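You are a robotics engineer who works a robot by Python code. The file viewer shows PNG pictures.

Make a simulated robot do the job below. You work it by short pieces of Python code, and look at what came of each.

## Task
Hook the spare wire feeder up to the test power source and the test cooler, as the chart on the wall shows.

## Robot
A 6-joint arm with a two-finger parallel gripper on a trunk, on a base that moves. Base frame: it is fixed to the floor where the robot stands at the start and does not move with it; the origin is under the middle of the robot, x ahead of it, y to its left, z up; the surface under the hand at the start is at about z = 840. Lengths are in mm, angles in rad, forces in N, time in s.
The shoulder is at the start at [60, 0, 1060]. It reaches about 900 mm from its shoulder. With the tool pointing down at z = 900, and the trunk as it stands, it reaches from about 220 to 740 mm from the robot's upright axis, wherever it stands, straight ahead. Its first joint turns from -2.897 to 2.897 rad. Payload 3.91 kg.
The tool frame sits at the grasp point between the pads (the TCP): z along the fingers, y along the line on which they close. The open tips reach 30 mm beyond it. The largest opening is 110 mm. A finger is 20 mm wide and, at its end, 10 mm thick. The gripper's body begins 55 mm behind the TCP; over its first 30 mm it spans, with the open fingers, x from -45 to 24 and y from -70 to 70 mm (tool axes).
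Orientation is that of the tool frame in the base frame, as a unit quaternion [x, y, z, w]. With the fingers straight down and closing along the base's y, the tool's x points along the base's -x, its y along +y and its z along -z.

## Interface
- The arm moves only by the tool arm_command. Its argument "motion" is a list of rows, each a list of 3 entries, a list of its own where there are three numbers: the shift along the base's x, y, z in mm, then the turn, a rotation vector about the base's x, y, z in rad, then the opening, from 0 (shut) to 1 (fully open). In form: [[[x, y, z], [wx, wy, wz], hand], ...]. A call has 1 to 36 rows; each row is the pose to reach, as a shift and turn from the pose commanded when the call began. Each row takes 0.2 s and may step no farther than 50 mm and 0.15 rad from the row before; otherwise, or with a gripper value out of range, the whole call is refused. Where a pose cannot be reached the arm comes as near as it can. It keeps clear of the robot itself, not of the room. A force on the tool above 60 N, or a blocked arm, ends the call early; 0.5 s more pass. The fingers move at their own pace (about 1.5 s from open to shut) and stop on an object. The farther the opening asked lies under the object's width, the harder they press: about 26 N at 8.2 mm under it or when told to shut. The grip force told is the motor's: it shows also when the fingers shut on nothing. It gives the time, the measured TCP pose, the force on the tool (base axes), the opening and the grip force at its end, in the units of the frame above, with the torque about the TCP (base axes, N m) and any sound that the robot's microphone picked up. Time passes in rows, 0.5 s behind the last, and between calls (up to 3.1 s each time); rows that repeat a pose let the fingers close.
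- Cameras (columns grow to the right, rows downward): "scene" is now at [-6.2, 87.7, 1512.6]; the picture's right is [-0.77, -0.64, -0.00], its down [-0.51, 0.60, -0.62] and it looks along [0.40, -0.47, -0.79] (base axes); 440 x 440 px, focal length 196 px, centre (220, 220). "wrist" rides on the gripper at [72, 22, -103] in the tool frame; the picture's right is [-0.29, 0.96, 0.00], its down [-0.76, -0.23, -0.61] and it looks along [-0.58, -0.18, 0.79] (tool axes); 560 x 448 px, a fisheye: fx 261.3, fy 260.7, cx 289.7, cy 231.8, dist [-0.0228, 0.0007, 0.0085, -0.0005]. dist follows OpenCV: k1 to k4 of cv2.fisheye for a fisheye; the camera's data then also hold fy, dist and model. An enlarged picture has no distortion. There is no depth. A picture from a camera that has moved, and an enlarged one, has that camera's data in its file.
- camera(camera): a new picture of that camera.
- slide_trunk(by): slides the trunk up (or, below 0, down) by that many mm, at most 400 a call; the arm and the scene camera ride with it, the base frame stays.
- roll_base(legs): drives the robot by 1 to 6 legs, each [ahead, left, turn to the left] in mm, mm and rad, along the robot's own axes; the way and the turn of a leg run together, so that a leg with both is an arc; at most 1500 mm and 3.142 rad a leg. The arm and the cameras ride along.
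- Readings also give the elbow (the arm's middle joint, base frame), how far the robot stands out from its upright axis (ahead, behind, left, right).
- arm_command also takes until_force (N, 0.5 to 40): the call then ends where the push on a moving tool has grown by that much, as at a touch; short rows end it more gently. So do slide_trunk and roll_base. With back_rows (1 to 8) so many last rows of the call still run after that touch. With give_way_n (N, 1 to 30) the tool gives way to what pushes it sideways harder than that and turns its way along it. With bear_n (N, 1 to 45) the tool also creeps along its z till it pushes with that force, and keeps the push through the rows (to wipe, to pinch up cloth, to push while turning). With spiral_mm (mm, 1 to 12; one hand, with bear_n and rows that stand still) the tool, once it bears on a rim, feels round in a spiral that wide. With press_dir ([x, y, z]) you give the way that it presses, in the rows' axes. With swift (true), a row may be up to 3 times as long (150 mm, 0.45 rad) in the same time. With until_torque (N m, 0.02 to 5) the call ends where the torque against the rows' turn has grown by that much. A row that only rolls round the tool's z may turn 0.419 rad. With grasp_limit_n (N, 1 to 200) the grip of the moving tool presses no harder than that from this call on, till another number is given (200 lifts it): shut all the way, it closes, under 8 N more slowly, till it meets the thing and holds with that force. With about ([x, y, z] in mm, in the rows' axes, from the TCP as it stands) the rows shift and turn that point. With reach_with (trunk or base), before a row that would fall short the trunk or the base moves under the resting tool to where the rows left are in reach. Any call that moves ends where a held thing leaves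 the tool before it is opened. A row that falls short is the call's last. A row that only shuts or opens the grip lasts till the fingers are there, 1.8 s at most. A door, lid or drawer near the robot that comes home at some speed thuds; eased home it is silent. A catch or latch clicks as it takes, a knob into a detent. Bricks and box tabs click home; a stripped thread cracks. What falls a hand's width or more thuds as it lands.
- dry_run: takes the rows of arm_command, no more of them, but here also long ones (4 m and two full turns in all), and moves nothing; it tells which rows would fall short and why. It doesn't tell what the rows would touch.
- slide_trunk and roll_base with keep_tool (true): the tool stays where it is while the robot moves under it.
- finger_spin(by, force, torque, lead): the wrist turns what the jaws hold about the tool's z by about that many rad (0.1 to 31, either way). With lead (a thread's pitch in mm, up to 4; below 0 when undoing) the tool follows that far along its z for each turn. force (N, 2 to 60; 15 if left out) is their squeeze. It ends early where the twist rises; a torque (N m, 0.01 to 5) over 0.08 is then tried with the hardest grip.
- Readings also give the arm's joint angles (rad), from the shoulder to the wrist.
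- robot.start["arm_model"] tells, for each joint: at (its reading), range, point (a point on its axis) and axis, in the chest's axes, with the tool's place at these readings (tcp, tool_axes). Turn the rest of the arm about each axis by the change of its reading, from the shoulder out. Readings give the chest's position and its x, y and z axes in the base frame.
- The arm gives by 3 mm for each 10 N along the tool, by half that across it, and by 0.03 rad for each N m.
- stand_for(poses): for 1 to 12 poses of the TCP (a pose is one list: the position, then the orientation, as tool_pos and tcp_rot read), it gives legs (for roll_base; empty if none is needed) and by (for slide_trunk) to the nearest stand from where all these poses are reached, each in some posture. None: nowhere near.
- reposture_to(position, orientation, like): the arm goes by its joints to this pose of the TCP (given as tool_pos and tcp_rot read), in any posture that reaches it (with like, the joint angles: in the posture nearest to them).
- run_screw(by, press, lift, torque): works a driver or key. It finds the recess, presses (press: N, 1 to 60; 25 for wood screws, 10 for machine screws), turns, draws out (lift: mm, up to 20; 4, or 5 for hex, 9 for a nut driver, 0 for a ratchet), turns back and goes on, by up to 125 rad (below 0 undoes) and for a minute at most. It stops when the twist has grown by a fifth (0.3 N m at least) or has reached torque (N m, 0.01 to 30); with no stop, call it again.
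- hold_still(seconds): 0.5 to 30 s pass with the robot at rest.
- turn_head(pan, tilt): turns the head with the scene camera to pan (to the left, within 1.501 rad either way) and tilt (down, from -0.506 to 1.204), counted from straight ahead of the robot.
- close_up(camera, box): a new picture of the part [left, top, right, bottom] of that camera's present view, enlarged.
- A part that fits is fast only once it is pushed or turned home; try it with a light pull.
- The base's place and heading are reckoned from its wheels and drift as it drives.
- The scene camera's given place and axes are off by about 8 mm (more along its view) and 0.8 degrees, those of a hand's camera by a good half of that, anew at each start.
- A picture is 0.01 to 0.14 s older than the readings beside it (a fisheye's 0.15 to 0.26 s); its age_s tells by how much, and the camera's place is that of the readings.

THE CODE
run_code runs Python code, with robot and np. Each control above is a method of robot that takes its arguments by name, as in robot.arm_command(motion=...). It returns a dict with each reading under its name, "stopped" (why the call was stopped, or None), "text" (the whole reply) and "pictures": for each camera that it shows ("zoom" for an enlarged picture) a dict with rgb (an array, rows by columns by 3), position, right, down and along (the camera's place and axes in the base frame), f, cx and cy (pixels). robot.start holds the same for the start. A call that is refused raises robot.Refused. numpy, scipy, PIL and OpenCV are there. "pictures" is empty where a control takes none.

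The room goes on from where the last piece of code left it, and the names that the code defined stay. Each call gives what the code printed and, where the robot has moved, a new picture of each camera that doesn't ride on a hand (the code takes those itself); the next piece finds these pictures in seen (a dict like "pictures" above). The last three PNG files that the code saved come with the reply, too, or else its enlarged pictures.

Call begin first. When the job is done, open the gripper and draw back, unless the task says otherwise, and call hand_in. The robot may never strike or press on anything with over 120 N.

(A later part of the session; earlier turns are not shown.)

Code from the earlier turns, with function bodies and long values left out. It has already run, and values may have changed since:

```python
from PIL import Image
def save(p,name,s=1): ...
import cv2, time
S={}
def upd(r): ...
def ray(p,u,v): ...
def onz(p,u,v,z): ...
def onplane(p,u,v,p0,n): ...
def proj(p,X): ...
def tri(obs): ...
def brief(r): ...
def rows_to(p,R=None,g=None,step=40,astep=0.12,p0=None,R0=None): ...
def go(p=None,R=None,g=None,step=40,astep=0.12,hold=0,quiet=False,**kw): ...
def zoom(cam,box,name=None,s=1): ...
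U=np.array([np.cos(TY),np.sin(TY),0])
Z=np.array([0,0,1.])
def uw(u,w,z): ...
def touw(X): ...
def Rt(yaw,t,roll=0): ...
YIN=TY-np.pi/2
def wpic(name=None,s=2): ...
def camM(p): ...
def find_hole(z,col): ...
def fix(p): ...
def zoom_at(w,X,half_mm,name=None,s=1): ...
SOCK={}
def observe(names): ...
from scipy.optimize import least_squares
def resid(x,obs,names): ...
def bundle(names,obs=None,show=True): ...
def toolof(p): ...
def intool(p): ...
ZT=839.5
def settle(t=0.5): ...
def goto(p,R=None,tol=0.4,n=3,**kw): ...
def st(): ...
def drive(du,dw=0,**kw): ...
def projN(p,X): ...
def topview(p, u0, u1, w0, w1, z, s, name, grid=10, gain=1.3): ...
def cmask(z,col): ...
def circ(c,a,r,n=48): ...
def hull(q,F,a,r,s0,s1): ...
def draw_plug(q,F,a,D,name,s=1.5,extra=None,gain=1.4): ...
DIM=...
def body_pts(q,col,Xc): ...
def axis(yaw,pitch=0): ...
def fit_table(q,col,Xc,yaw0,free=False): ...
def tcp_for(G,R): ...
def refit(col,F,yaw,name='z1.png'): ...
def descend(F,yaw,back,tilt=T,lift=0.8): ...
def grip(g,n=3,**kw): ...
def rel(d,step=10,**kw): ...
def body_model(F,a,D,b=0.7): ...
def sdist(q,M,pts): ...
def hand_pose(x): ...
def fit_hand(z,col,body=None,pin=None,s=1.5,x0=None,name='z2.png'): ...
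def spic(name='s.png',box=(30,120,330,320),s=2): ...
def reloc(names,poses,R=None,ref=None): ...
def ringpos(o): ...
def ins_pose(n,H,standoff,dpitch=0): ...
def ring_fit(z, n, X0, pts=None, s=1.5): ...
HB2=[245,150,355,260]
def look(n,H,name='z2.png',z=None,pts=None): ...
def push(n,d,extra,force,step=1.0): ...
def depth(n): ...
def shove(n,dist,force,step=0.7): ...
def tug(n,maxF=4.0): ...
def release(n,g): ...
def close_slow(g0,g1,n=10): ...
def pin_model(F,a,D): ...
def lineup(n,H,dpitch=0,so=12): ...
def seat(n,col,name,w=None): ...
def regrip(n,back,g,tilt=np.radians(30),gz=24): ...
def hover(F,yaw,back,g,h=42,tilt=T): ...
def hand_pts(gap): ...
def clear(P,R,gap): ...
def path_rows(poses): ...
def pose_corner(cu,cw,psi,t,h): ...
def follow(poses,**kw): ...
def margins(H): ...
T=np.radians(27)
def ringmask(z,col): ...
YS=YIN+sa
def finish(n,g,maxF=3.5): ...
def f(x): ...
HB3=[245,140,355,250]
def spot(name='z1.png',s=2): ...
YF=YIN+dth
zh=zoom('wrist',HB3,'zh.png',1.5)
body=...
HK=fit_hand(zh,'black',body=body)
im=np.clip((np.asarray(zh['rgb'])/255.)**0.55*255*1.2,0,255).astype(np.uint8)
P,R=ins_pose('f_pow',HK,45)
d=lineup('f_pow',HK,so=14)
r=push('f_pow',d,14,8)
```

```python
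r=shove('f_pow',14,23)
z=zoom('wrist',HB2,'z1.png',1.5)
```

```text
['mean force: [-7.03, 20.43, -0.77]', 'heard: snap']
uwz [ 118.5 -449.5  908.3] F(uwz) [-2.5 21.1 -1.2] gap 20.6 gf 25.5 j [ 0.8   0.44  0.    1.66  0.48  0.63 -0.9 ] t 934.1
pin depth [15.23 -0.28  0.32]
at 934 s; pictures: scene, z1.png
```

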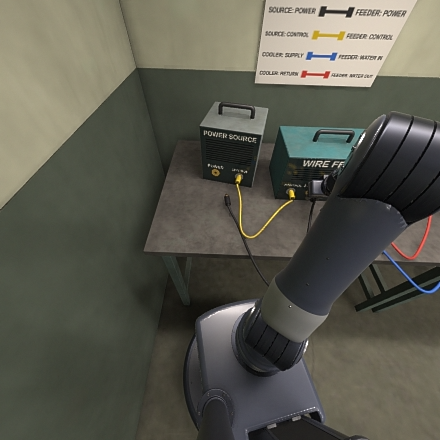

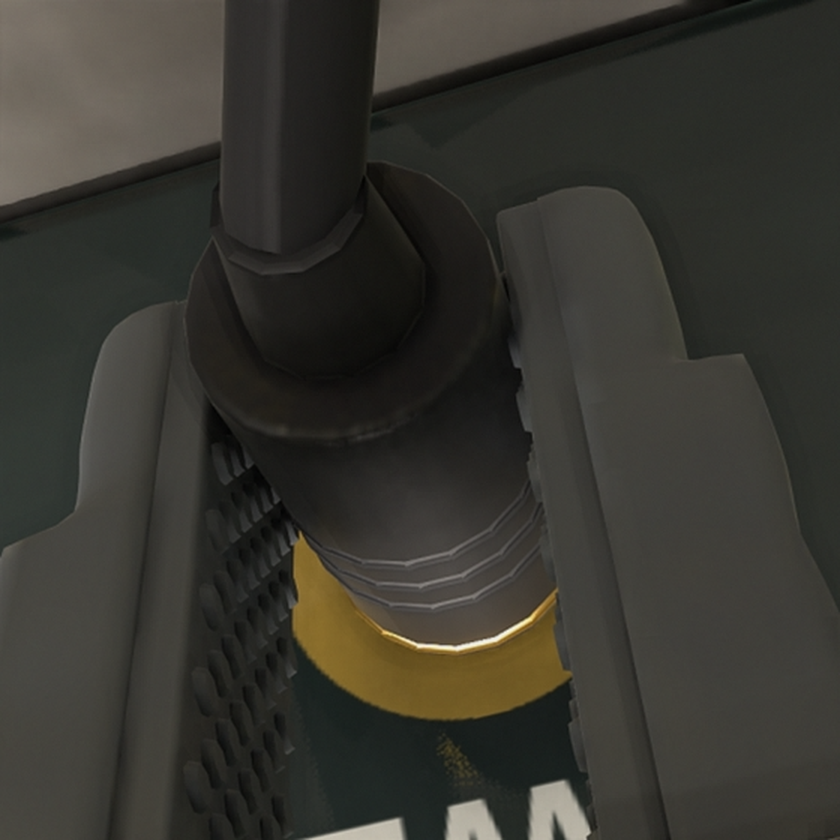

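```python
finish('f_pow',0.36)
settle(); st()
w=wpic('w.png',1.5)
seat('f_pow','black','z1.png',w)
```

```text
19.8 15.25  | 14.5 15.23  | 10.1 15.15  | 6.8 15.06  | 4.6 15.62  | 3.3 15.62  | 2.3 15.62  | -0.5 15.52  | -1.3 15.62  | -3.8 15.62  | 
['mean force: [-7.23, 15.45, 0.64]']
uwz [ 118.4 -450.   909.1] F(uwz) [-4.1 16.7  0.3] gap 20.6 gf 25.5 j [ 0.8   0.44  0.    1.67  0.49  0.62 -0.9 ] t 944.3
pin depth [15.74 -0.3   1.12]
uwz [ 118.3 -450.   909. ] F(uwz) [-3.4  3.8 -1.7] gap 20.6 gf 25.4 j [ 0.81  0.43  0.    1.67  0.5   0.62 -0.91] t 945.8
uwz [ 118.3 -450.4  908.6] F(uwz) [ 0.1  0.2 -0.3] gap 39.7 gf 0.1 j [ 0.81  0.44  0.    1.67  0.5   0.62 -0.91] t 947.8
uwz [ 118.8 -428.8  963.8] F(uwz) [ 0.3 -1.  -0.7] gap 39.7 gf 0.1 j [ 0.84  0.3   0.    1.66  0.44  0.76 -0.85] t 949.9
ring inliers 225 of 497
at 950 s; pictures: scene, w.png, z1.png
```

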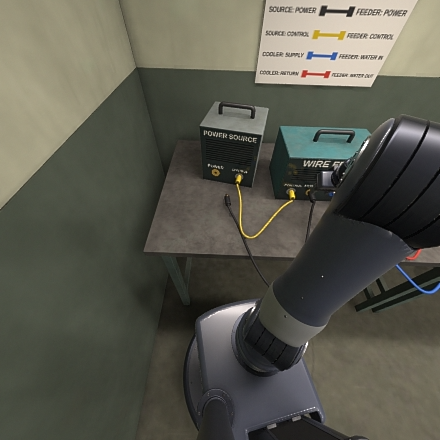

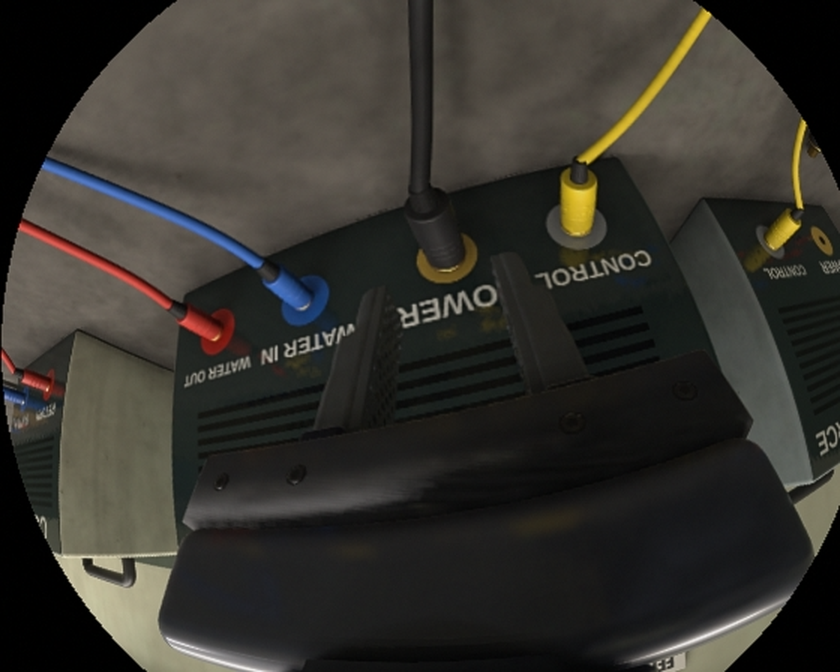

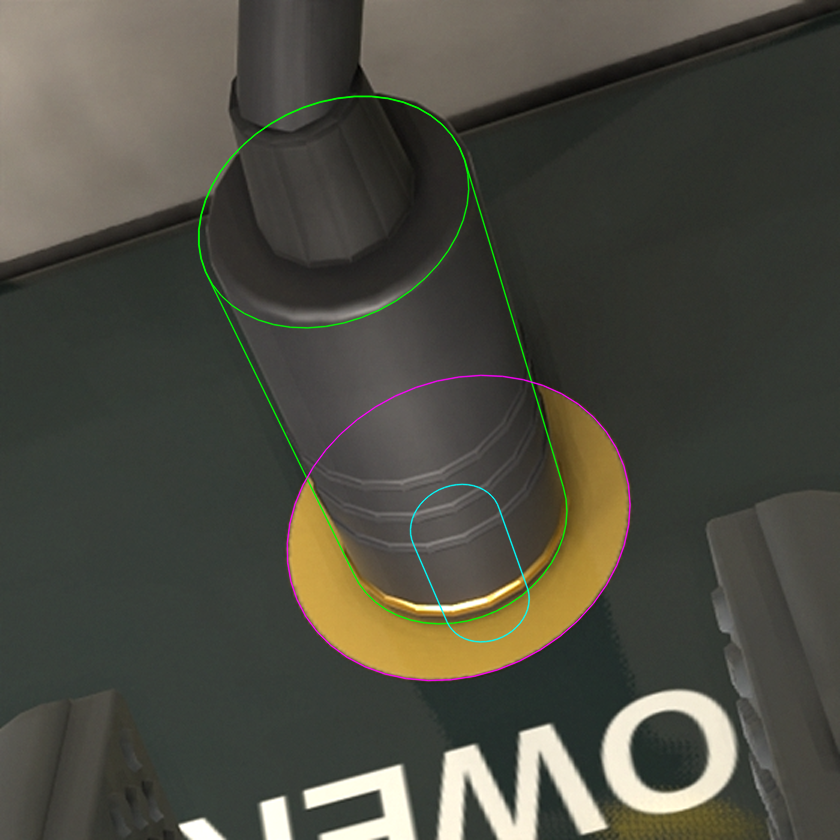

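```python
print(np.degrees([YS,YF,YIN,T]))
R=Rt(YS+np.radians(1),T)
go(uw(130,-380,1000),S['R'],g=0.4,quiet=True)
r=robot.dry_run(motion=rows_to(uw(430,-420,960),R,None,40,0.12)); print(r['text'])
go(uw(430,-400,1000),R,quiet=True); goto(uw(430,-430,950),R,tol=2,n=1); settle(); st()
w=wpic('w.png',1.5)
topview(fix(w),330,530,-560,-330,ZT+11,4,'t.png',gain=1.8)
```

```text
[-89.719 -76.519 -77.519  27.   ]
every row is in reach
uwz [ 428.4 -429.5  949.5] F(uwz) [ 0.8  0.  -0.1] gap 43.5 gf 0.1 j [-0.09  0.26  0.    1.74 -0.34  0.76  0.75] t 956.6
at 957 s; pictures: scene, w.png, t.png
```

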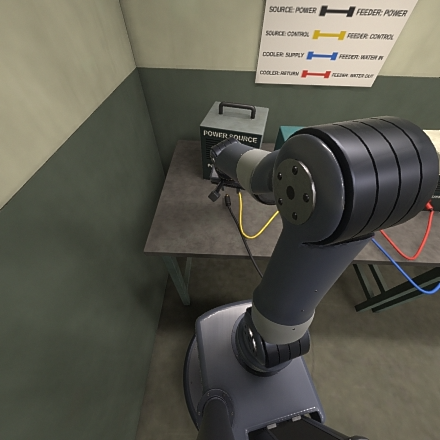

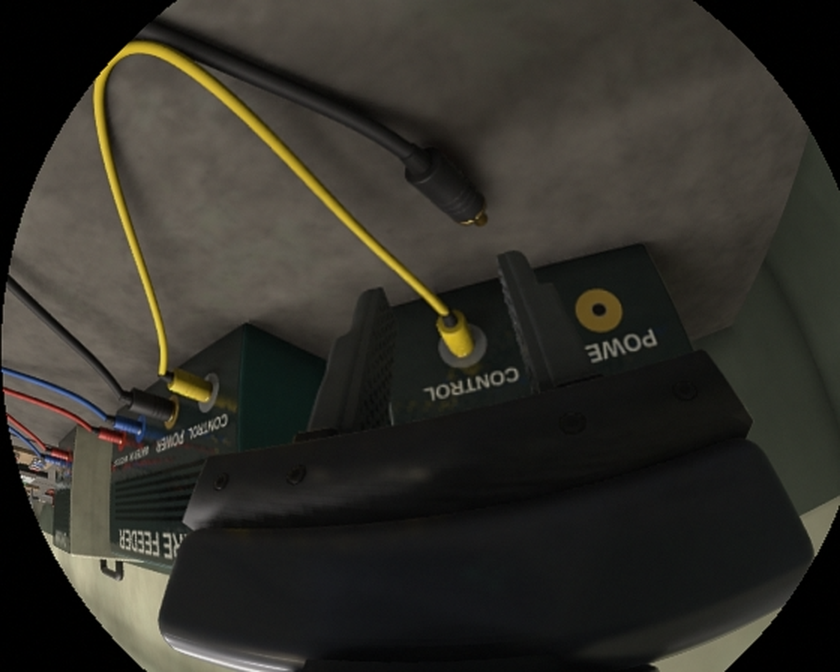

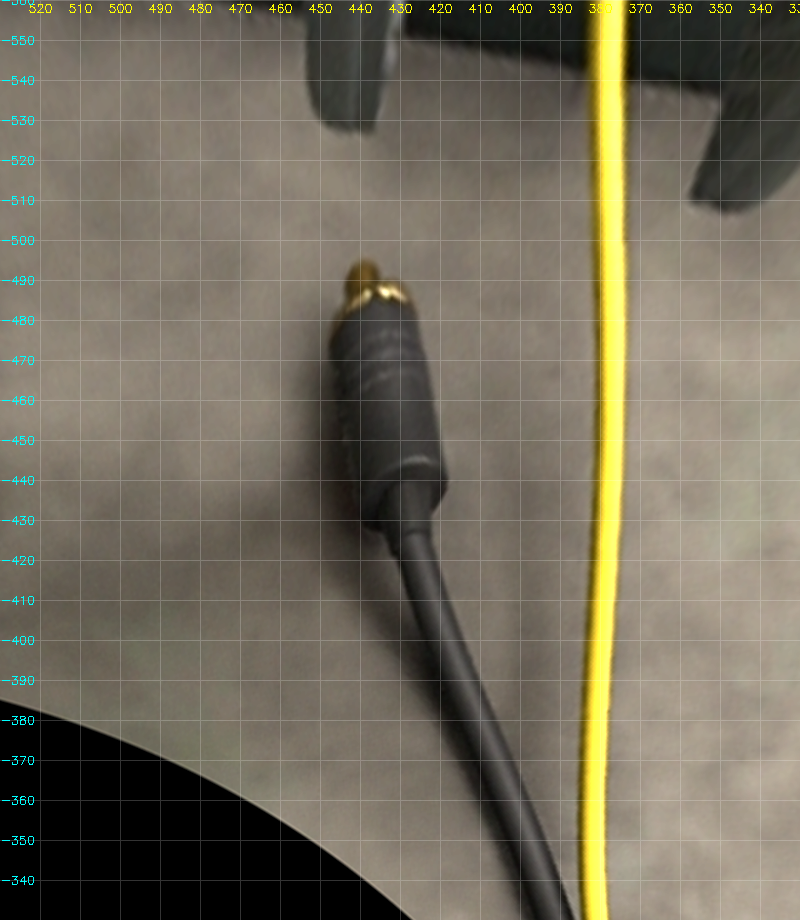

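```python
F2=uw(437,-481,ZT+11); y2=YIN+np.radians(10)
z=zoom_at(w,uw(433,-462,ZT+11),42); 
draw_plug(fix(z),F2,axis(y2),DIM['black'],'z1.png',gain=2.0)
zz=zoom_at(w,SOCK['s_pow']['X'],32,'z3.png',1); tp,tR=toolof(zz)
x,nt=ring_fit(zz,'s_pow',tR.inv().apply(SOCK['s_pow']['X']-tp)); print(touw(tp+tR.apply(x)), SOCK['s_pow'])
```

```text
ring inliers 466 of 484
[ 489.542 -575.971  889.978] {'col': 'gold', 'X': array([ 603.698, -456.637,  889.5  ]), 'n': array([-0.022,  1.   ,  0.   ]), 'Rr': 17.1, 'Ri': np.float64(5.64625128154418)}
at 957 s; pictures: z1.png, z3.png
```

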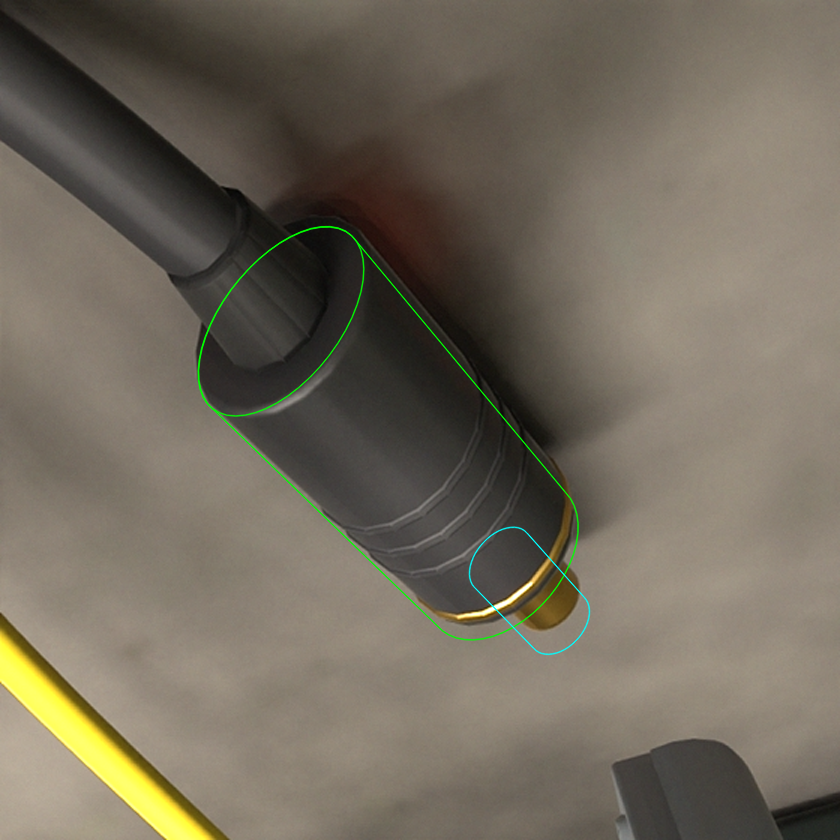

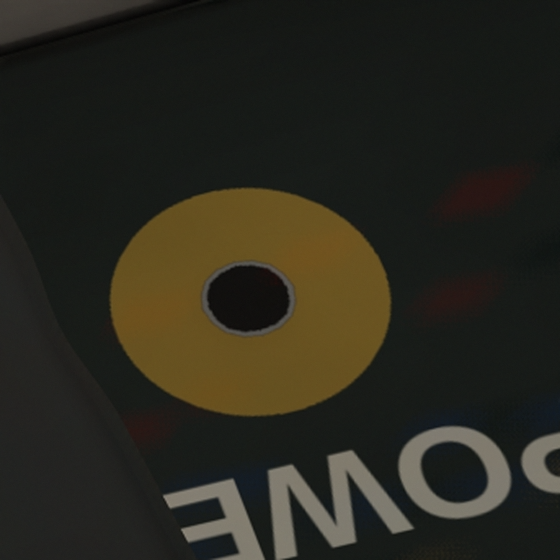

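```python
q=fix(z); D=DIM['black']
bp=np.array([(196,355),(201,388),(225,420),(290,485),(350,542),(420,605),(450,620),(480,622),(570,490),(573,520),(545,445),(480,368),(420,298),(365,238),(335,218),(305,215)],float)
pp=np.array([(520,620),(545,629),(570,615),(579,590)],float)
def ff(x):
    F=uw(x[0],x[1],ZT+11+x[3]); a=axis(x[2])*np.cos(x[4])+Z*np.sin(x[4])
    D2=dict(D); D2['pl']=x[5]
    return np.r_[sdist(q,body_model(F,a,D2),(bp+0.5)/1.5-0.5),sdist(q,pin_model(F,a,D2),(pp+0.5)/1.5-0.5),x[3]/1.0,x[4]/0.03]
sol=least_squares(ff,[437,-481,y2,0,0,14],x_scale=[1,1,.03,1,.03,1]); x=sol.x; print(x,np.degrees(x[2]),np.degrees(x[4]),np.sqrt(np.mean(sol.fun**2)))
F2=uw(x[0],x[1],ZT+11); y2=x[2]
D2=dict(D); D2['pl']=x[5]
draw_plug(q,uw(x[0],x[1],ZT+11+x[3]),axis(x[2])*np.cos(x[4])+Z*np.sin(x[4]),D2,'z1.png',gain=2.0)
SOCK['s_pow']['X']=uw(489.5,-576,890)
R=Rt(y2,T); G=F2-axis(y2)*26; G[2]=ZT+7; clear(tcp_for(G,R),R,36)
```

```text
[ 438.062 -474.883   -1.202    2.865   -0.104   15.865] -68.88252030365516 -5.9821583841817825 1.65272535932238
fingers u 392.0 467.0 w -464.0 -398.0 z 839.3
body u 348.0 506.0 w -465.0 -341.0 z 907.8
camera u 404.0 460.0 w -353.0 -289.0 z 907.6
at 957 s; pictures: z1.png
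```

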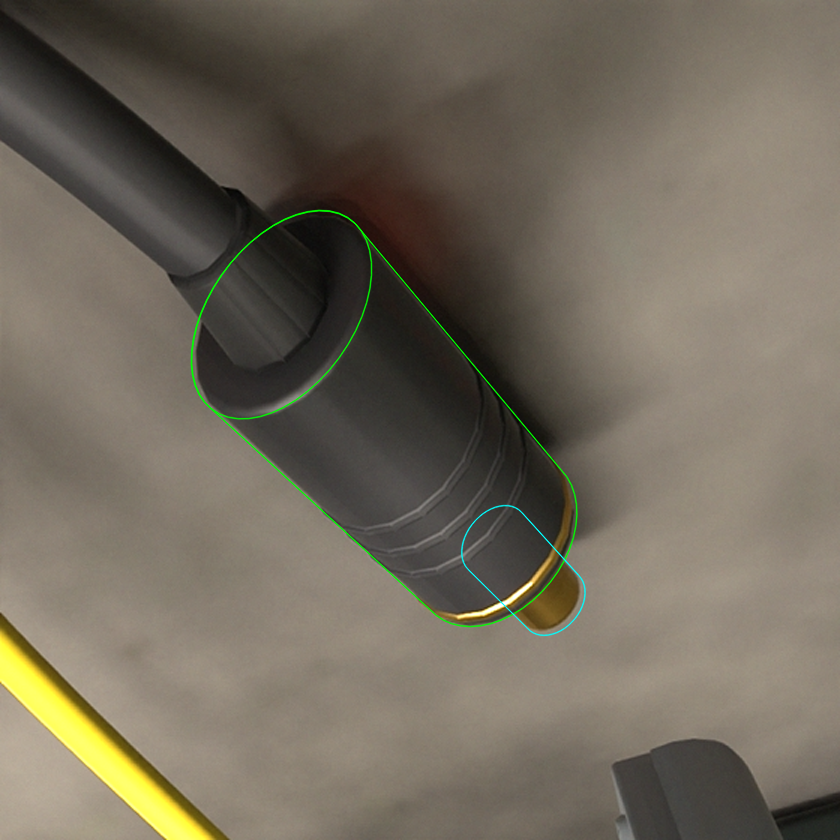

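```python
qa=q; bpa=bp.copy(); ppa=pp.copy()
F2=uw(437.8,-477,ZT+11); y2=np.radians(-68.7)
hover(F2,y2,26,0.33,h=42)
w=wpic('w.png',1.5)
z=zoom_at(w,F2-axis(y2)*18,40); qb=fix(z)
draw_plug(qb,F2,axis(y2),DIM['black'],'z1.png',gain=2.0)
```

```text
uwz [ 431.8 -438.2  912.3] F(uwz) [ 1.2 -0.2 -0.3] gap 36.6 gf 0.1 j [-0.    0.32  0.    1.78 -0.09  0.59  0.18] t 959.4
at 959 s; pictures: scene, w.png, z1.png
```

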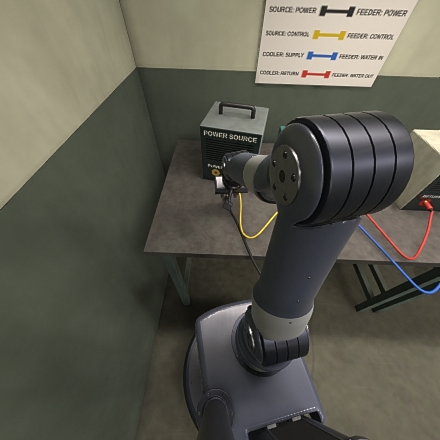

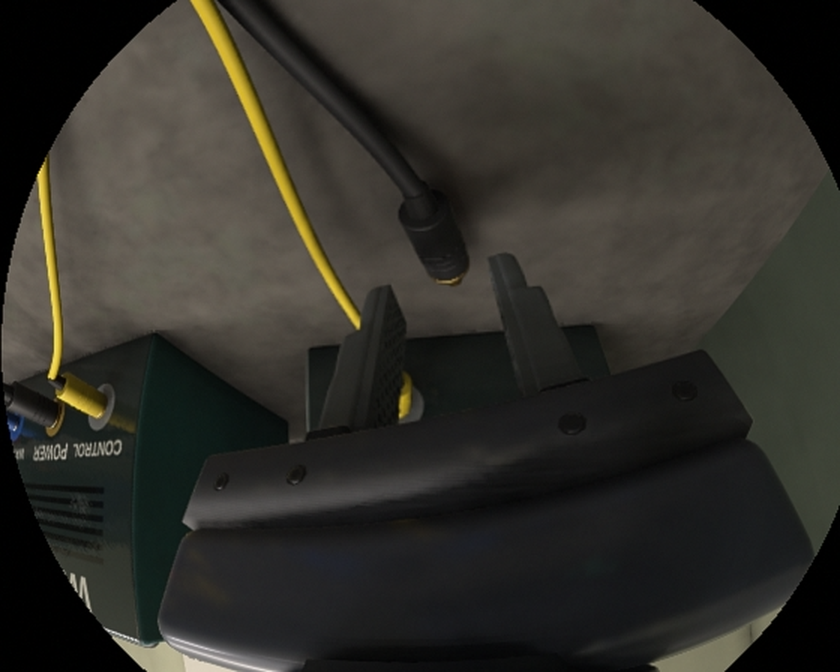

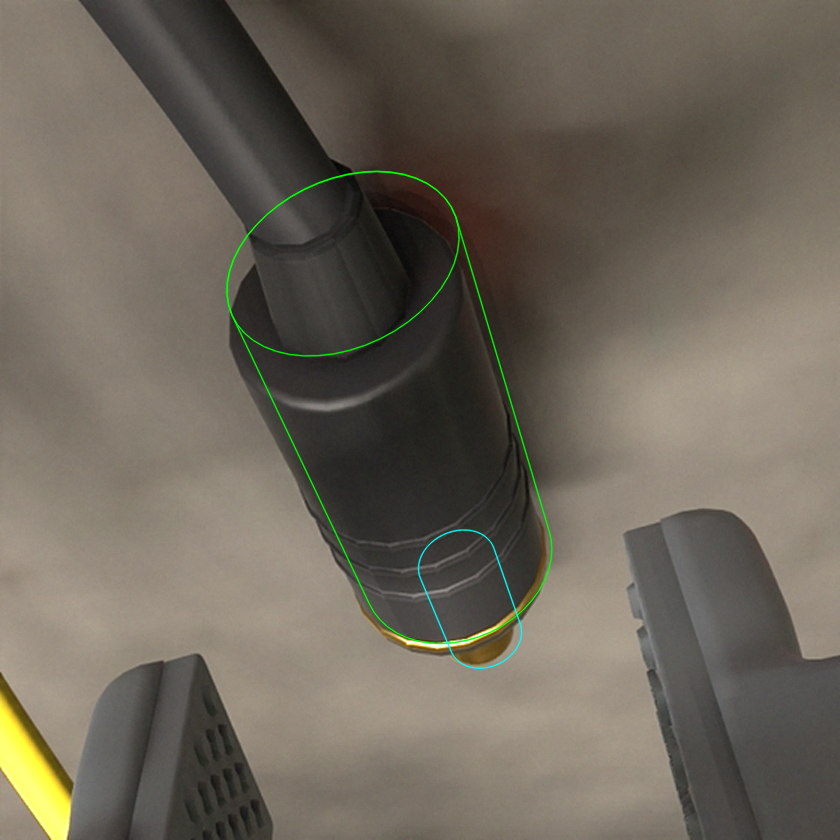

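```python
bpb=np.array([(229,335),(234,295),(250,268),(240,372),(280,455),(325,545),(362,610),(385,637),(420,652),(450,654),(500,635),(535,597),(547,560),(540,520),(510,415),(480,325),(458,255),(435,222),(405,210)],float)
ppb=np.array([(460,661),(478,665),(500,656),(511,640)],float)
def mk(x):
    F=uw(x[0],x[1],ZT+11+x[3]); a=axis(x[2])*np.cos(x[4])+Z*np.sin(x[4])
    D2=dict(D); D2['pl']=x[5]; D2['r']=x[6]; D2['L']=x[7]; return F,a,D2
def ff(x):
    F,a,D2=mk(x); o=[]
    for q,b,p in ((qa,bpa,ppa),(qb,bpb,ppb)):
        o+=list(sdist(q,body_model(F,a,D2),(b+0.5)/1.5-0.5))+list(sdist(q,pin_model(F,a,D2),(p+0.5)/1.5-0.5))
    return np.r_[o,(x[6]-11)/1,(x[7]-45)/3]
sol=least_squares(ff,[437,-478,y2,0,0,14,11,45],x_scale=[1,1,.03,1,.03,1,1,1]); x=sol.x; print(x,np.degrees(x[2]),np.degrees(x[4]),np.sqrt(np.mean(sol.fun**2)))
F,a,D2=mk(x)
draw_plug(qa,F,a,D2,'z1.png',gain=2.0); draw_plug(qb,F,a,D2,'z2.png',gain=2.0)
```

```text
[ 437.255 -478.546   -1.202   -0.615   -0.092   16.19    11.358   45.484] -68.87734047340045 -5.280643432755753 1.298283880534792
at 959 s; pictures: z1.png, z2.png
```

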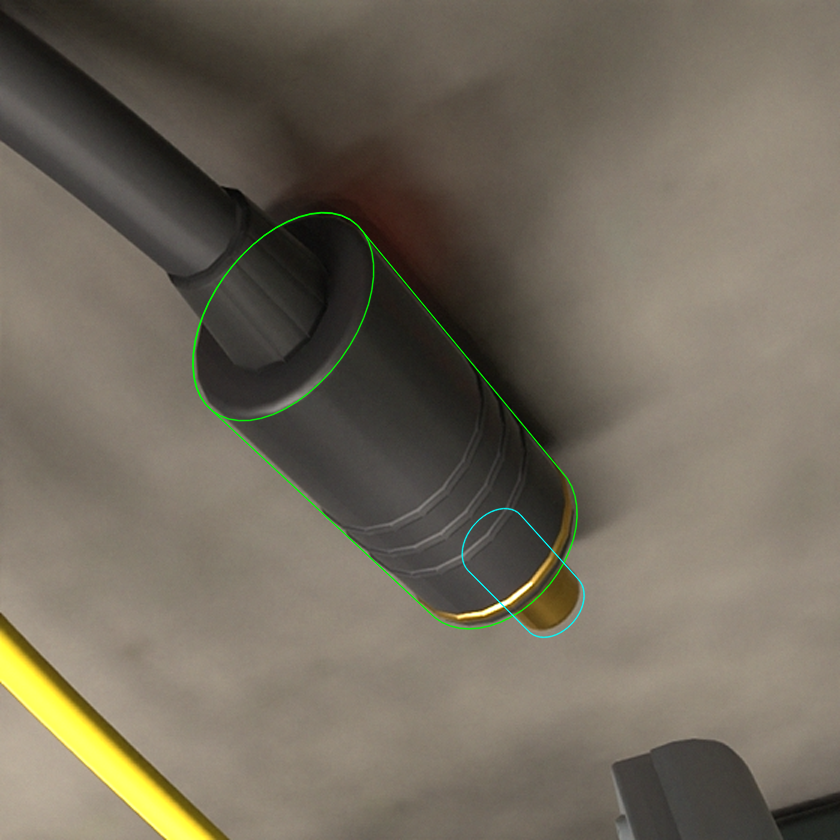

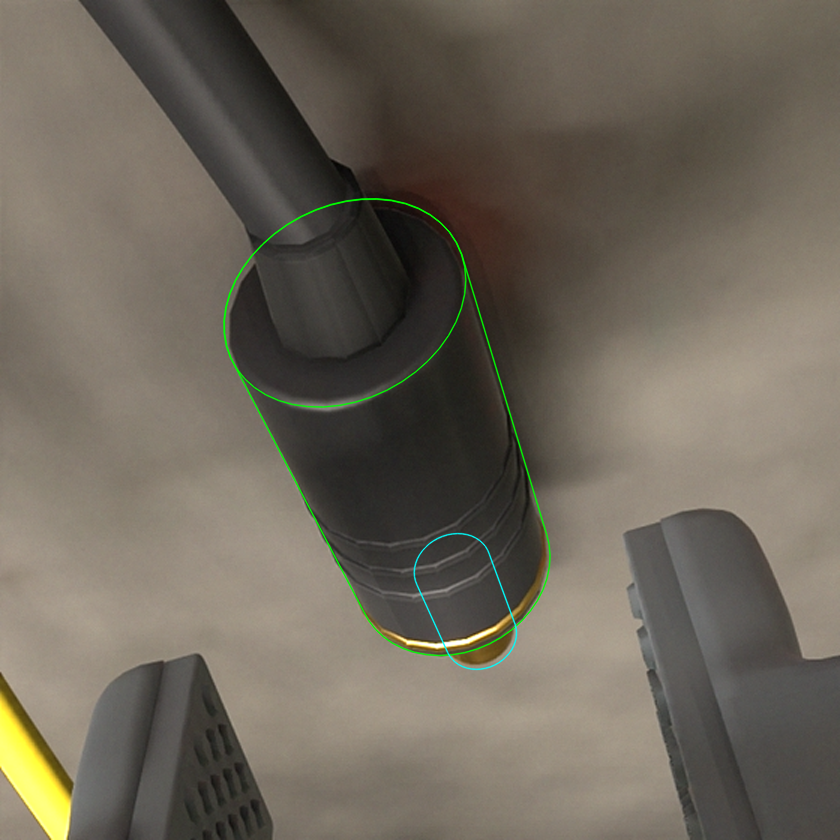

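```python
F2=uw(437.3,-478.5,ZT+11); y2=np.radians(-68.9)
r=descend(F2,y2,26)
w=wpic('w.png',1.5); z=zoom('wrist',HB3,'z1.png',1.5)
```

```text
{'stopped': "stopped in row 12: the force on the tool changed by as much as was asked; the commanded pose now lies on the row's line, as far along as the tool got", 'clock': 966.5, 'tool_pos': [516.4, -338.5, 871.1], 'tcp_rot': [0.55, 0.804, -0.127, 0.186], 'contact_force': [0.4, 0.6, 1.6], 'torque': [0.01, -0.03, 0.01], 'finger_gap': 36.8, 'grasp_force': 0.5, 'joint angles': [0.0, 0.403, 0.0, 1.824, -0.105, 0.466, 0.19]}
uwz [ 431.  -442.1  871.1] F(uwz) [0.5 0.5 1.6] gap 36.8 gf 0.5 j [ 0.    0.4   0.    1.82 -0.1   0.47  0.19] t 966.5
touch offset 0.3325607499225498
uwz [ 432.3 -441.7  871.6] F(uwz) [-1.1  0.  -0.1] gap 36.6 gf 0.1 j [ 0.    0.4   0.    1.82 -0.11  0.47  0.19] t 967.4
lateral err [-0.951  0.549 -0.463]
at 967 s; pictures: scene, w.png, z1.png
```

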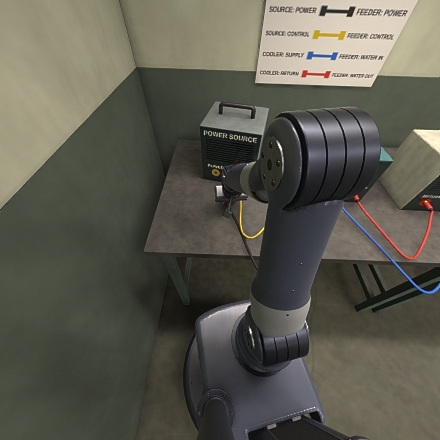

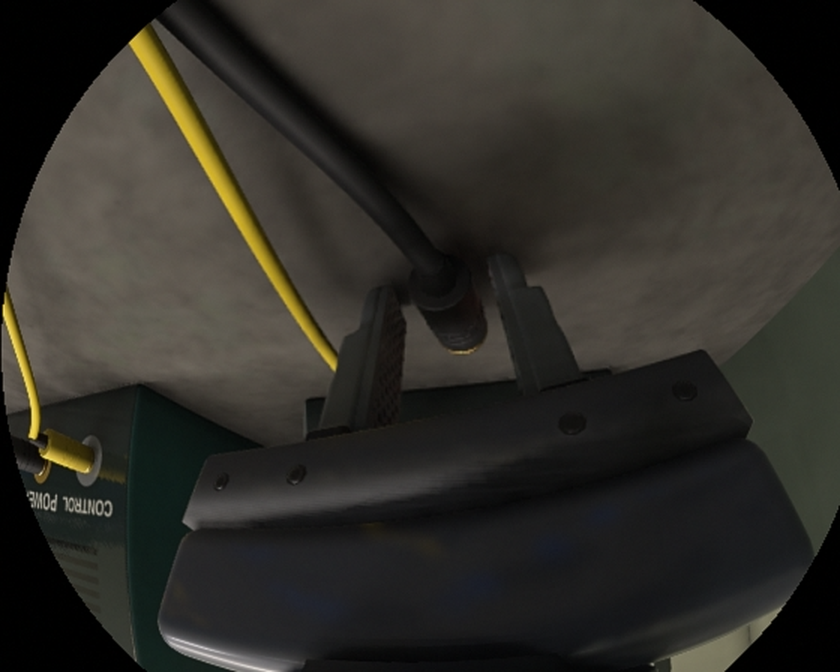

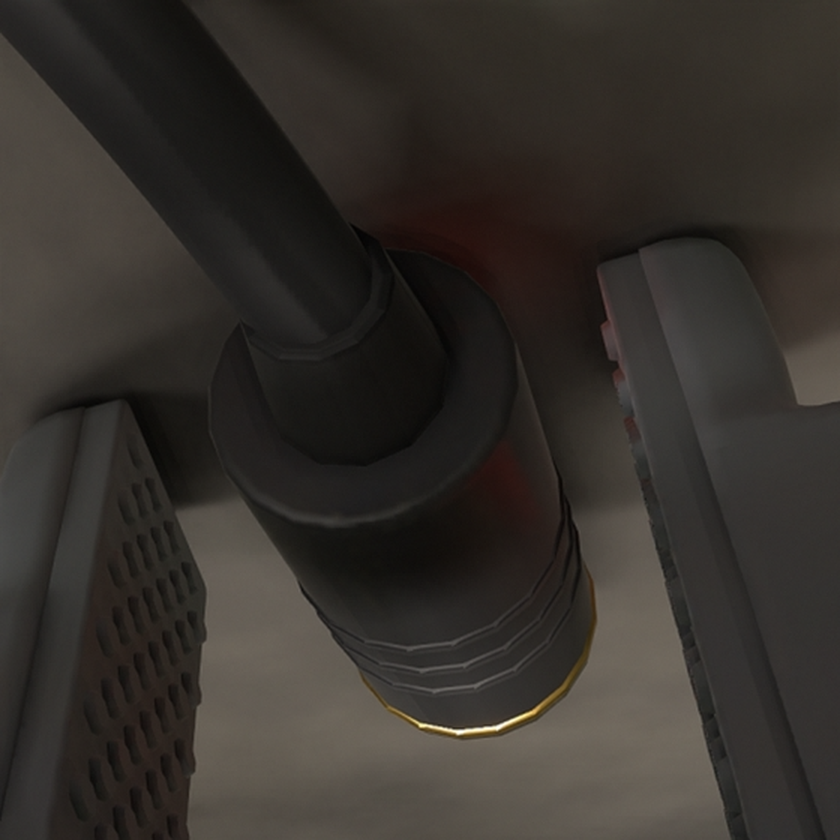

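```python
close_slow(0.33,0.16,10); grip(0,4); st()
rel(Z*20,step=5); rel(Z*20+U*15,step=8); settle(); st()
w=wpic('w.png',1.5); zh=zoom('wrist',HB3)
draw_plug(intool(zh),HK['F'],HK['a'],DIM['black'],'z1.png',gain=2.0)
```

```text
uwz [ 433.4 -441.2  872.3] F(uwz) [-1.   0.3  1.3] gap 20.5 gf 24.7 j [-0.01  0.4   0.    1.82 -0.13  0.47  0.22] t 971.3
uwz [ 433.4 -441.2  872.3] F(uwz) [-1.   0.3  1.3] gap 20.5 gf 24.7 j [-0.01  0.4   0.    1.82 -0.13  0.47  0.22] t 971.3
uwz [ 447.6 -442.6  912.7] F(uwz) [0.8 0.8 0.2] gap 20.5 gf 24.5 j [-0.04  0.34  0.    1.76 -0.13  0.6   0.25] t 974.1
at 974 s; pictures: scene, w.png, z1.png
```

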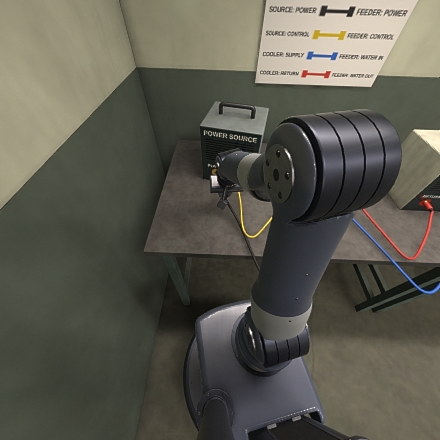

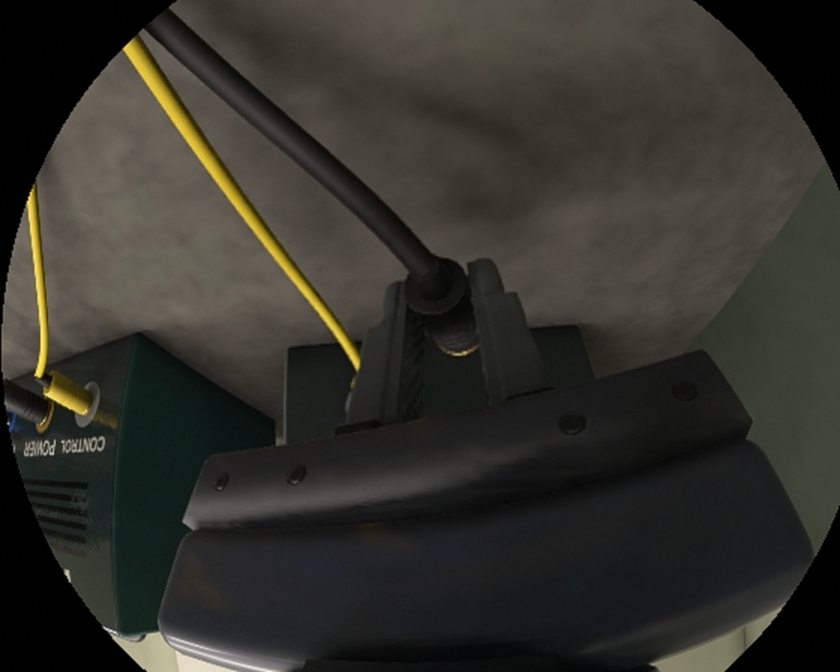

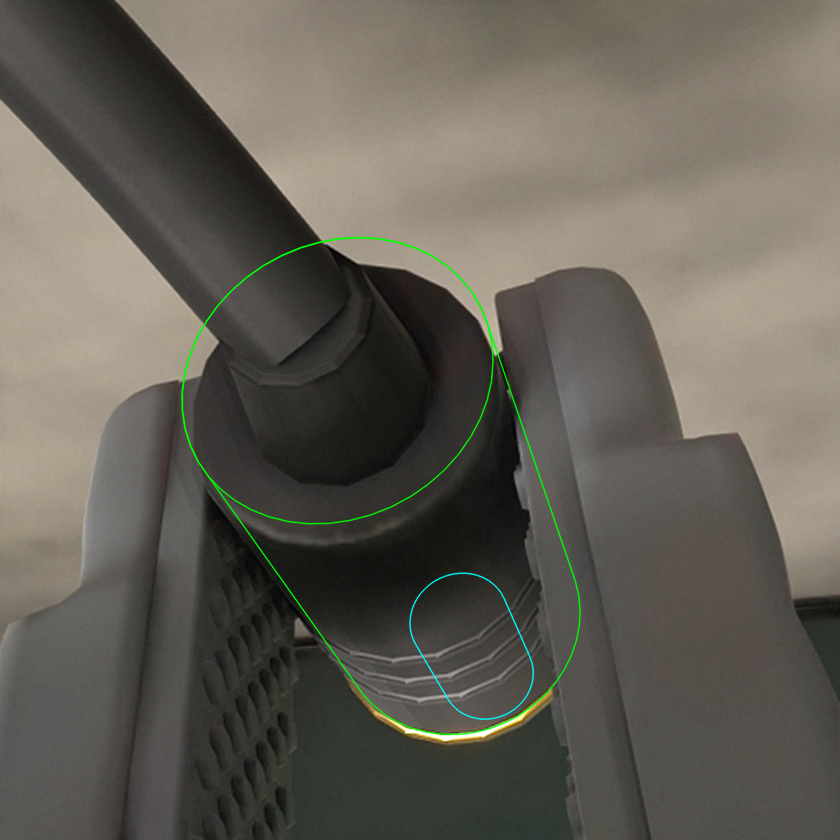

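```python
body=[(193,435),(196,392),(215,345),(205,480),(235,530),(270,578),(315,640),(350,688),(372,714),(405,735),(445,744),(485,740),(522,722),(550,700),(398,266),(440,283),(477,320),(492,355)]
HK2=fit_hand(zh,'black',body=body,name='z1.png'); margins(HK2)
P,R=ins_pose('s_pow',HK2,45); print(touw(P)); print(robot.dry_run(motion=rows_to(P,R,None,12,0.06))['text'])
r=go(P,R,step=10,astep=0.06,quiet=True); settle(); st()
w=wpic('w.png',1.5)
d=look('s_pow',HK2)
```

```text
centre [-4.869 -0.259 22.605] pitch 31.8 yaw -0.1 front [-23.987  -0.302  34.469] tip [-36.732  -0.331  42.378] rms 0.82
nose beyond finger corner 14.2, beyond body corner 27.6
[ 508.967 -479.385  906.64 ]
every row is in reach
uwz [ 507.9 -478.1  905.3] F(uwz) [-0.9  0.6 -1. ] gap 20.5 gf 25.2 j [-0.24  0.49  0.    1.6  -0.56  0.68  1.07] t 976.6
ring inliers 108 of 303
hole-tip: side(+u) 1.95  up 0.55  standoff 46.48  hole at [ 489.769 -575.461  889.497]
at 977 s; pictures: scene, z1.png, w.png, z2.png
```

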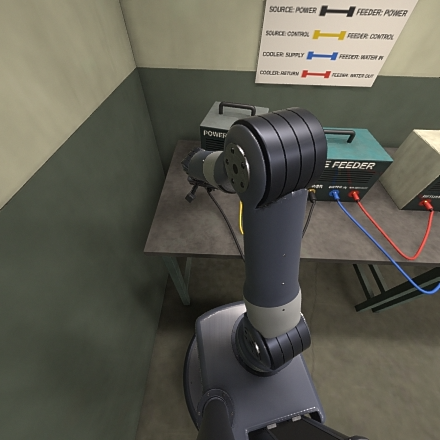

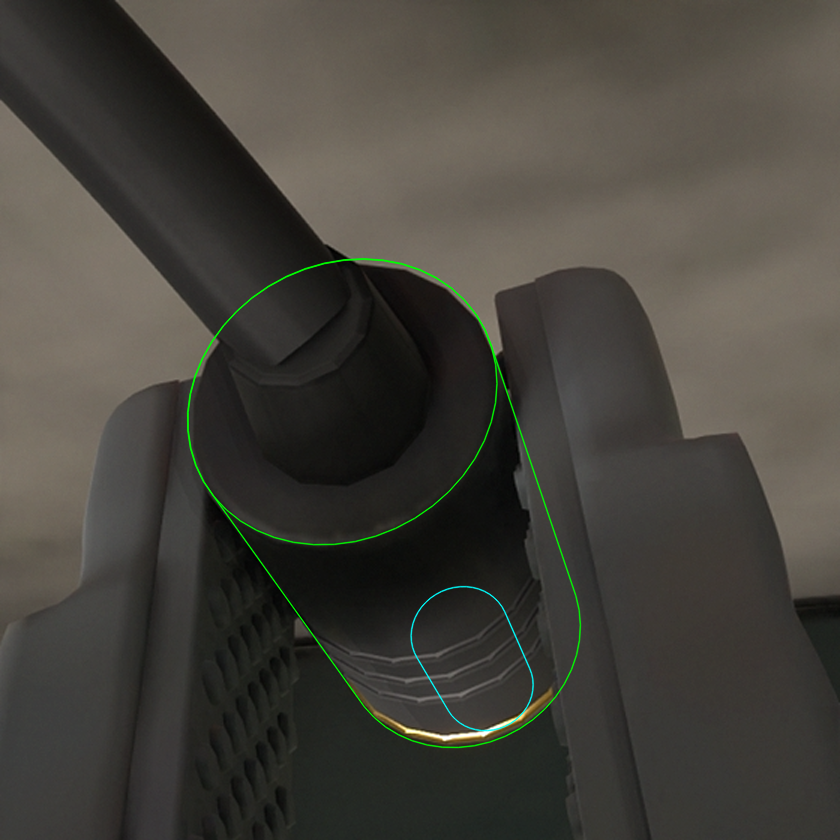

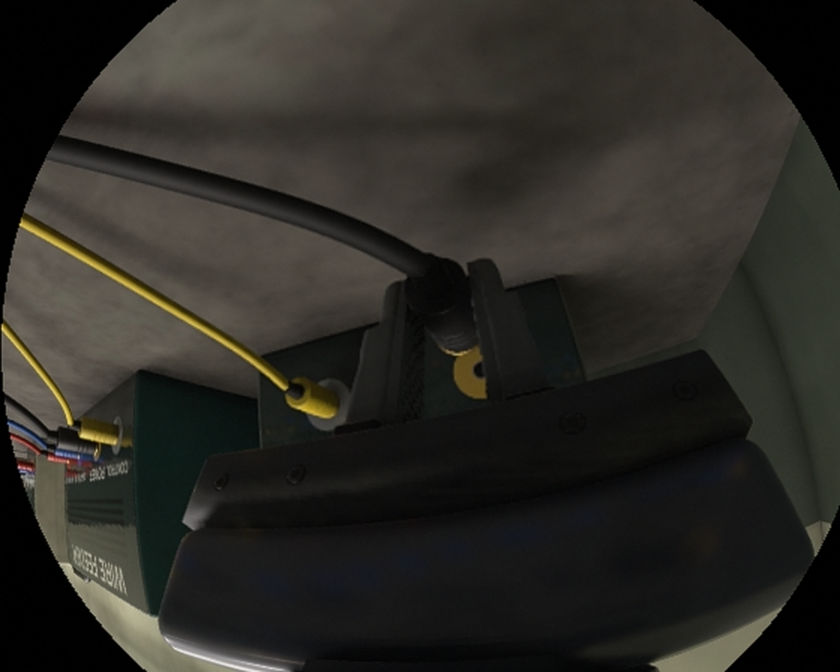

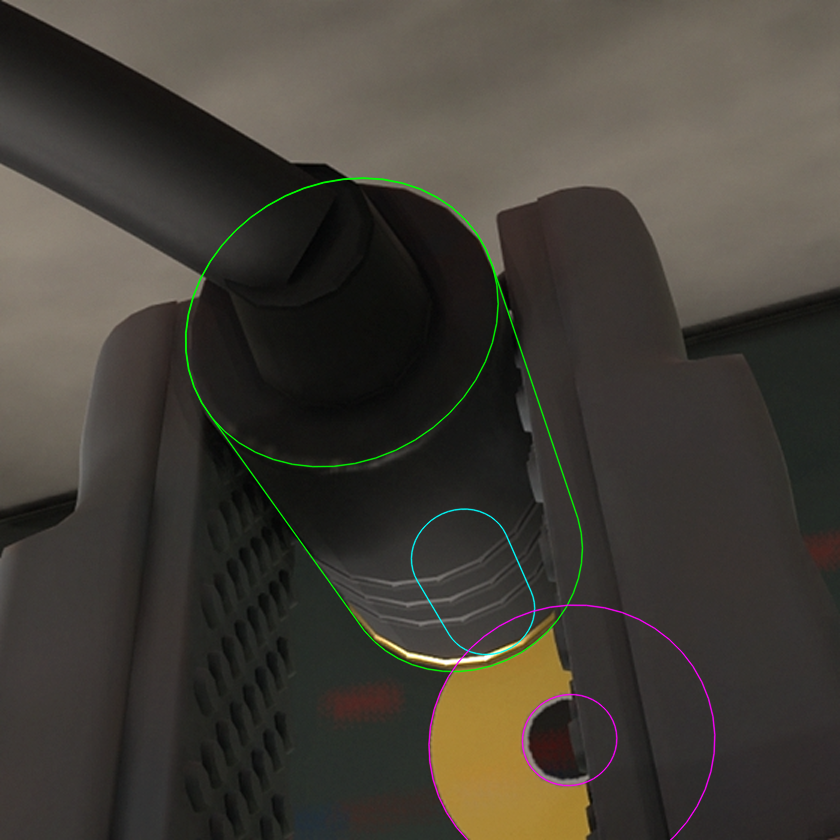

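```python
d=lineup('s_pow',HK2,so=14)
side=np.cross(Z,SOCK['s_pow']['n'])
if abs(d@side)<3 and abs(d[2])<3:
    r=push('s_pow',d,14,8)
```

```text
uwz [ 503.4 -508.8  904.8] F(uwz) [-0.8  0.6 -0.7] gap 20.5 gf 24.7 j [-0.2   0.55  0.    1.5  -0.52  0.71  1.  ] t 981.4
ring inliers 151 of 298
hole-tip: side(+u) 1.18  up 1.52  standoff 14.25  hole at [ 490.544 -577.309  891.142]
["stopped in row 20: the force on the tool changed by as much as was asked; the commanded pose now lies on the row's line, as far along as the tool got"]
uwz [ 500.3 -532.   908.3] F(uwz) [ 0.3  2.7 -1. ] gap 20.5 gf 24.4 j [-0.17  0.6   0.    1.42 -0.48  0.74  0.92] t 986.1
pin depth [9.09 0.2  1.98]
at 986 s; pictures: scene, z2.png
```

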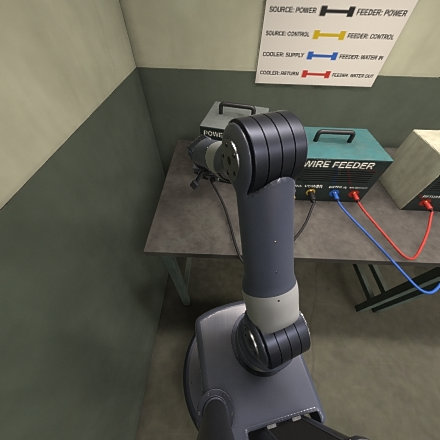

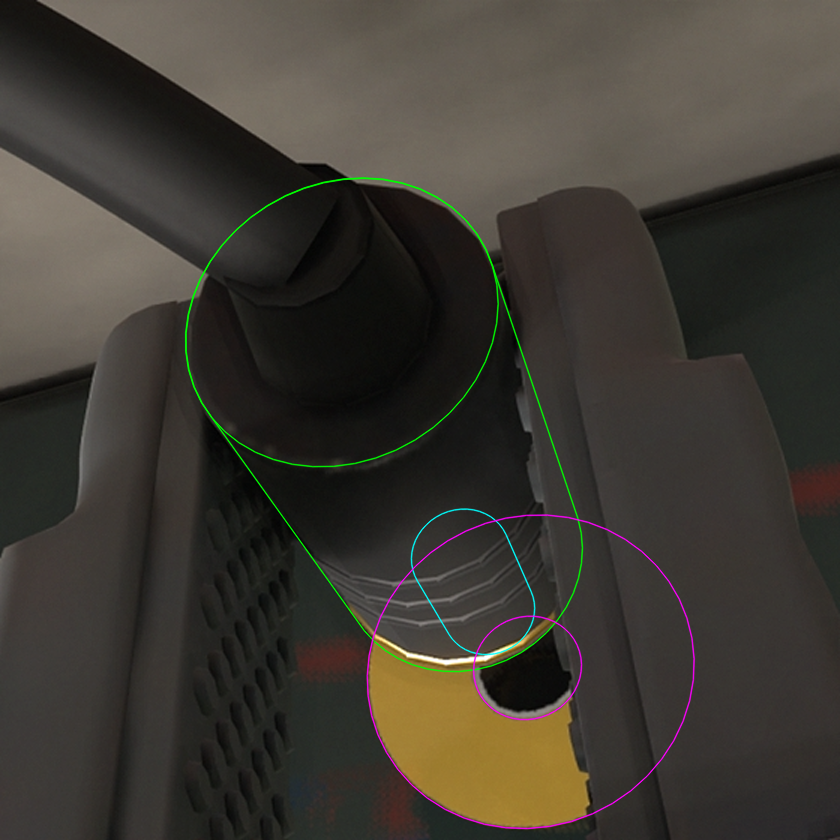

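```python
r=shove('s_pow',14,23)
z=zoom('wrist',HB2,'z1.png',1.5)
```

```text
['mean force: [-0.44, 23.55, -1.56]', 'heard: snap']
uwz [ 497.  -538.8  908.7] F(uwz) [ 5.3 22.5 -1.6] gap 20.5 gf 25.4 j [-0.16  0.61  0.    1.39 -0.46  0.74  0.89] t 990.6
pin depth [16.45 -1.67  2.38]
at 991 s; pictures: scene, z1.png
```

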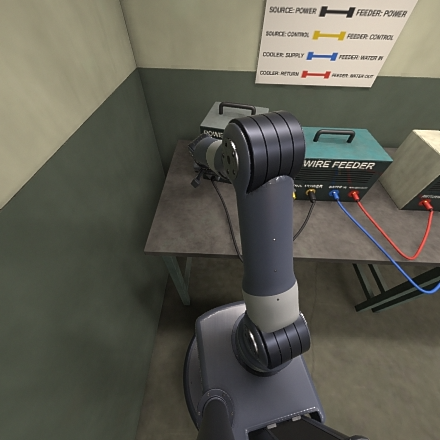

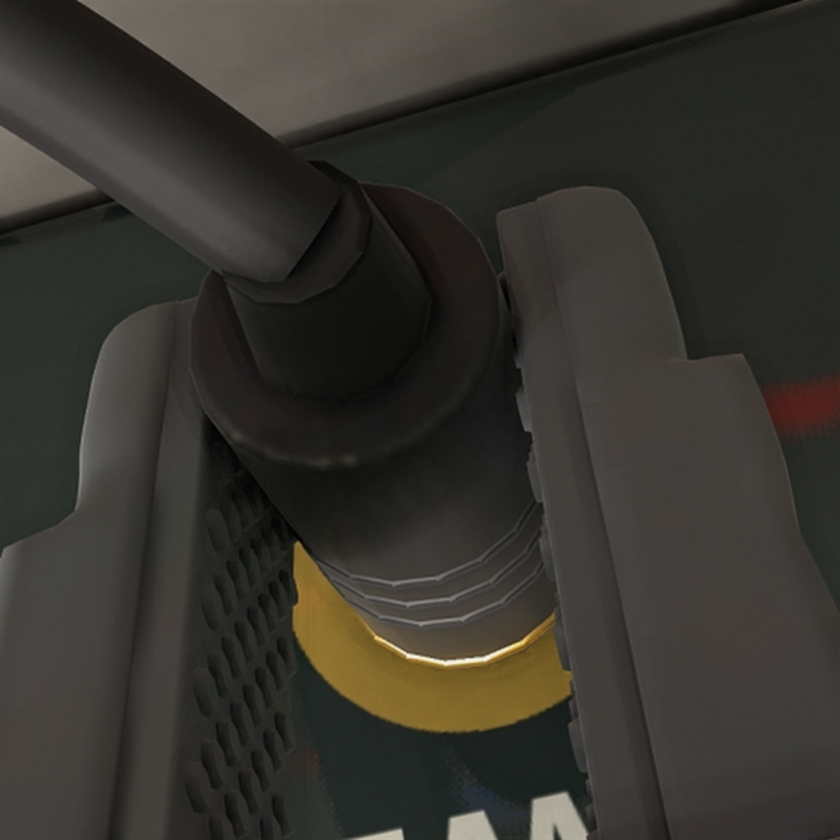

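```python
finish('s_pow',0.36)
settle(); st()
w=wpic('w.png',1.5)
seat('s_pow','black','z1.png',w)
try: seat('s_ctl','yellow','z2.png',w)
except Exception as e: print(e)
```

```text
21.3 16.45  | 18.8 16.45  | 13.9 16.35  | 10.2 16.35  | 4.6 16.35  | 4.2 16.35  | 1.8 15.56  | 2.1 15.57  | -1.0 15.57  | -3.4 15.57  | -5.5 15.47  | 
['mean force: [-2.01, 17.66, -1.25]']
uwz [ 497.8 -538.3  907.6] F(uwz) [ 1.7 18.1 -1.4] gap 20.5 gf 24.8 j [-0.16  0.61  0.    1.39 -0.47  0.74  0.91] t 1001.5
pin depth [15.77 -0.95  1.28]
uwz [ 497.8 -538.2  907.3] F(uwz) [-0.1  3.6 -0.4] gap 20.5 gf 25.0 j [-0.16  0.61  0.    1.4  -0.48  0.73  0.92] t 1003.0
uwz [ 499.5 -539.4  908.2] F(uwz) [0.3 0.3 0. ] gap 39.7 gf 0.1 j [-0.16  0.61  0.    1.4  -0.48  0.73  0.92] t 1004.6
uwz [ 504.2 -514.8  962.7] F(uwz) [0.2 0.7 1. ] gap 39.7 gf 0.1 j [-0.2   0.49  0.    1.4  -0.44  0.85  0.88] t 1006.7
ring inliers 220 of 415
ring inliers 152 of 2200
at 1007 s; pictures: scene, w.png, z1.png, z2.png
```

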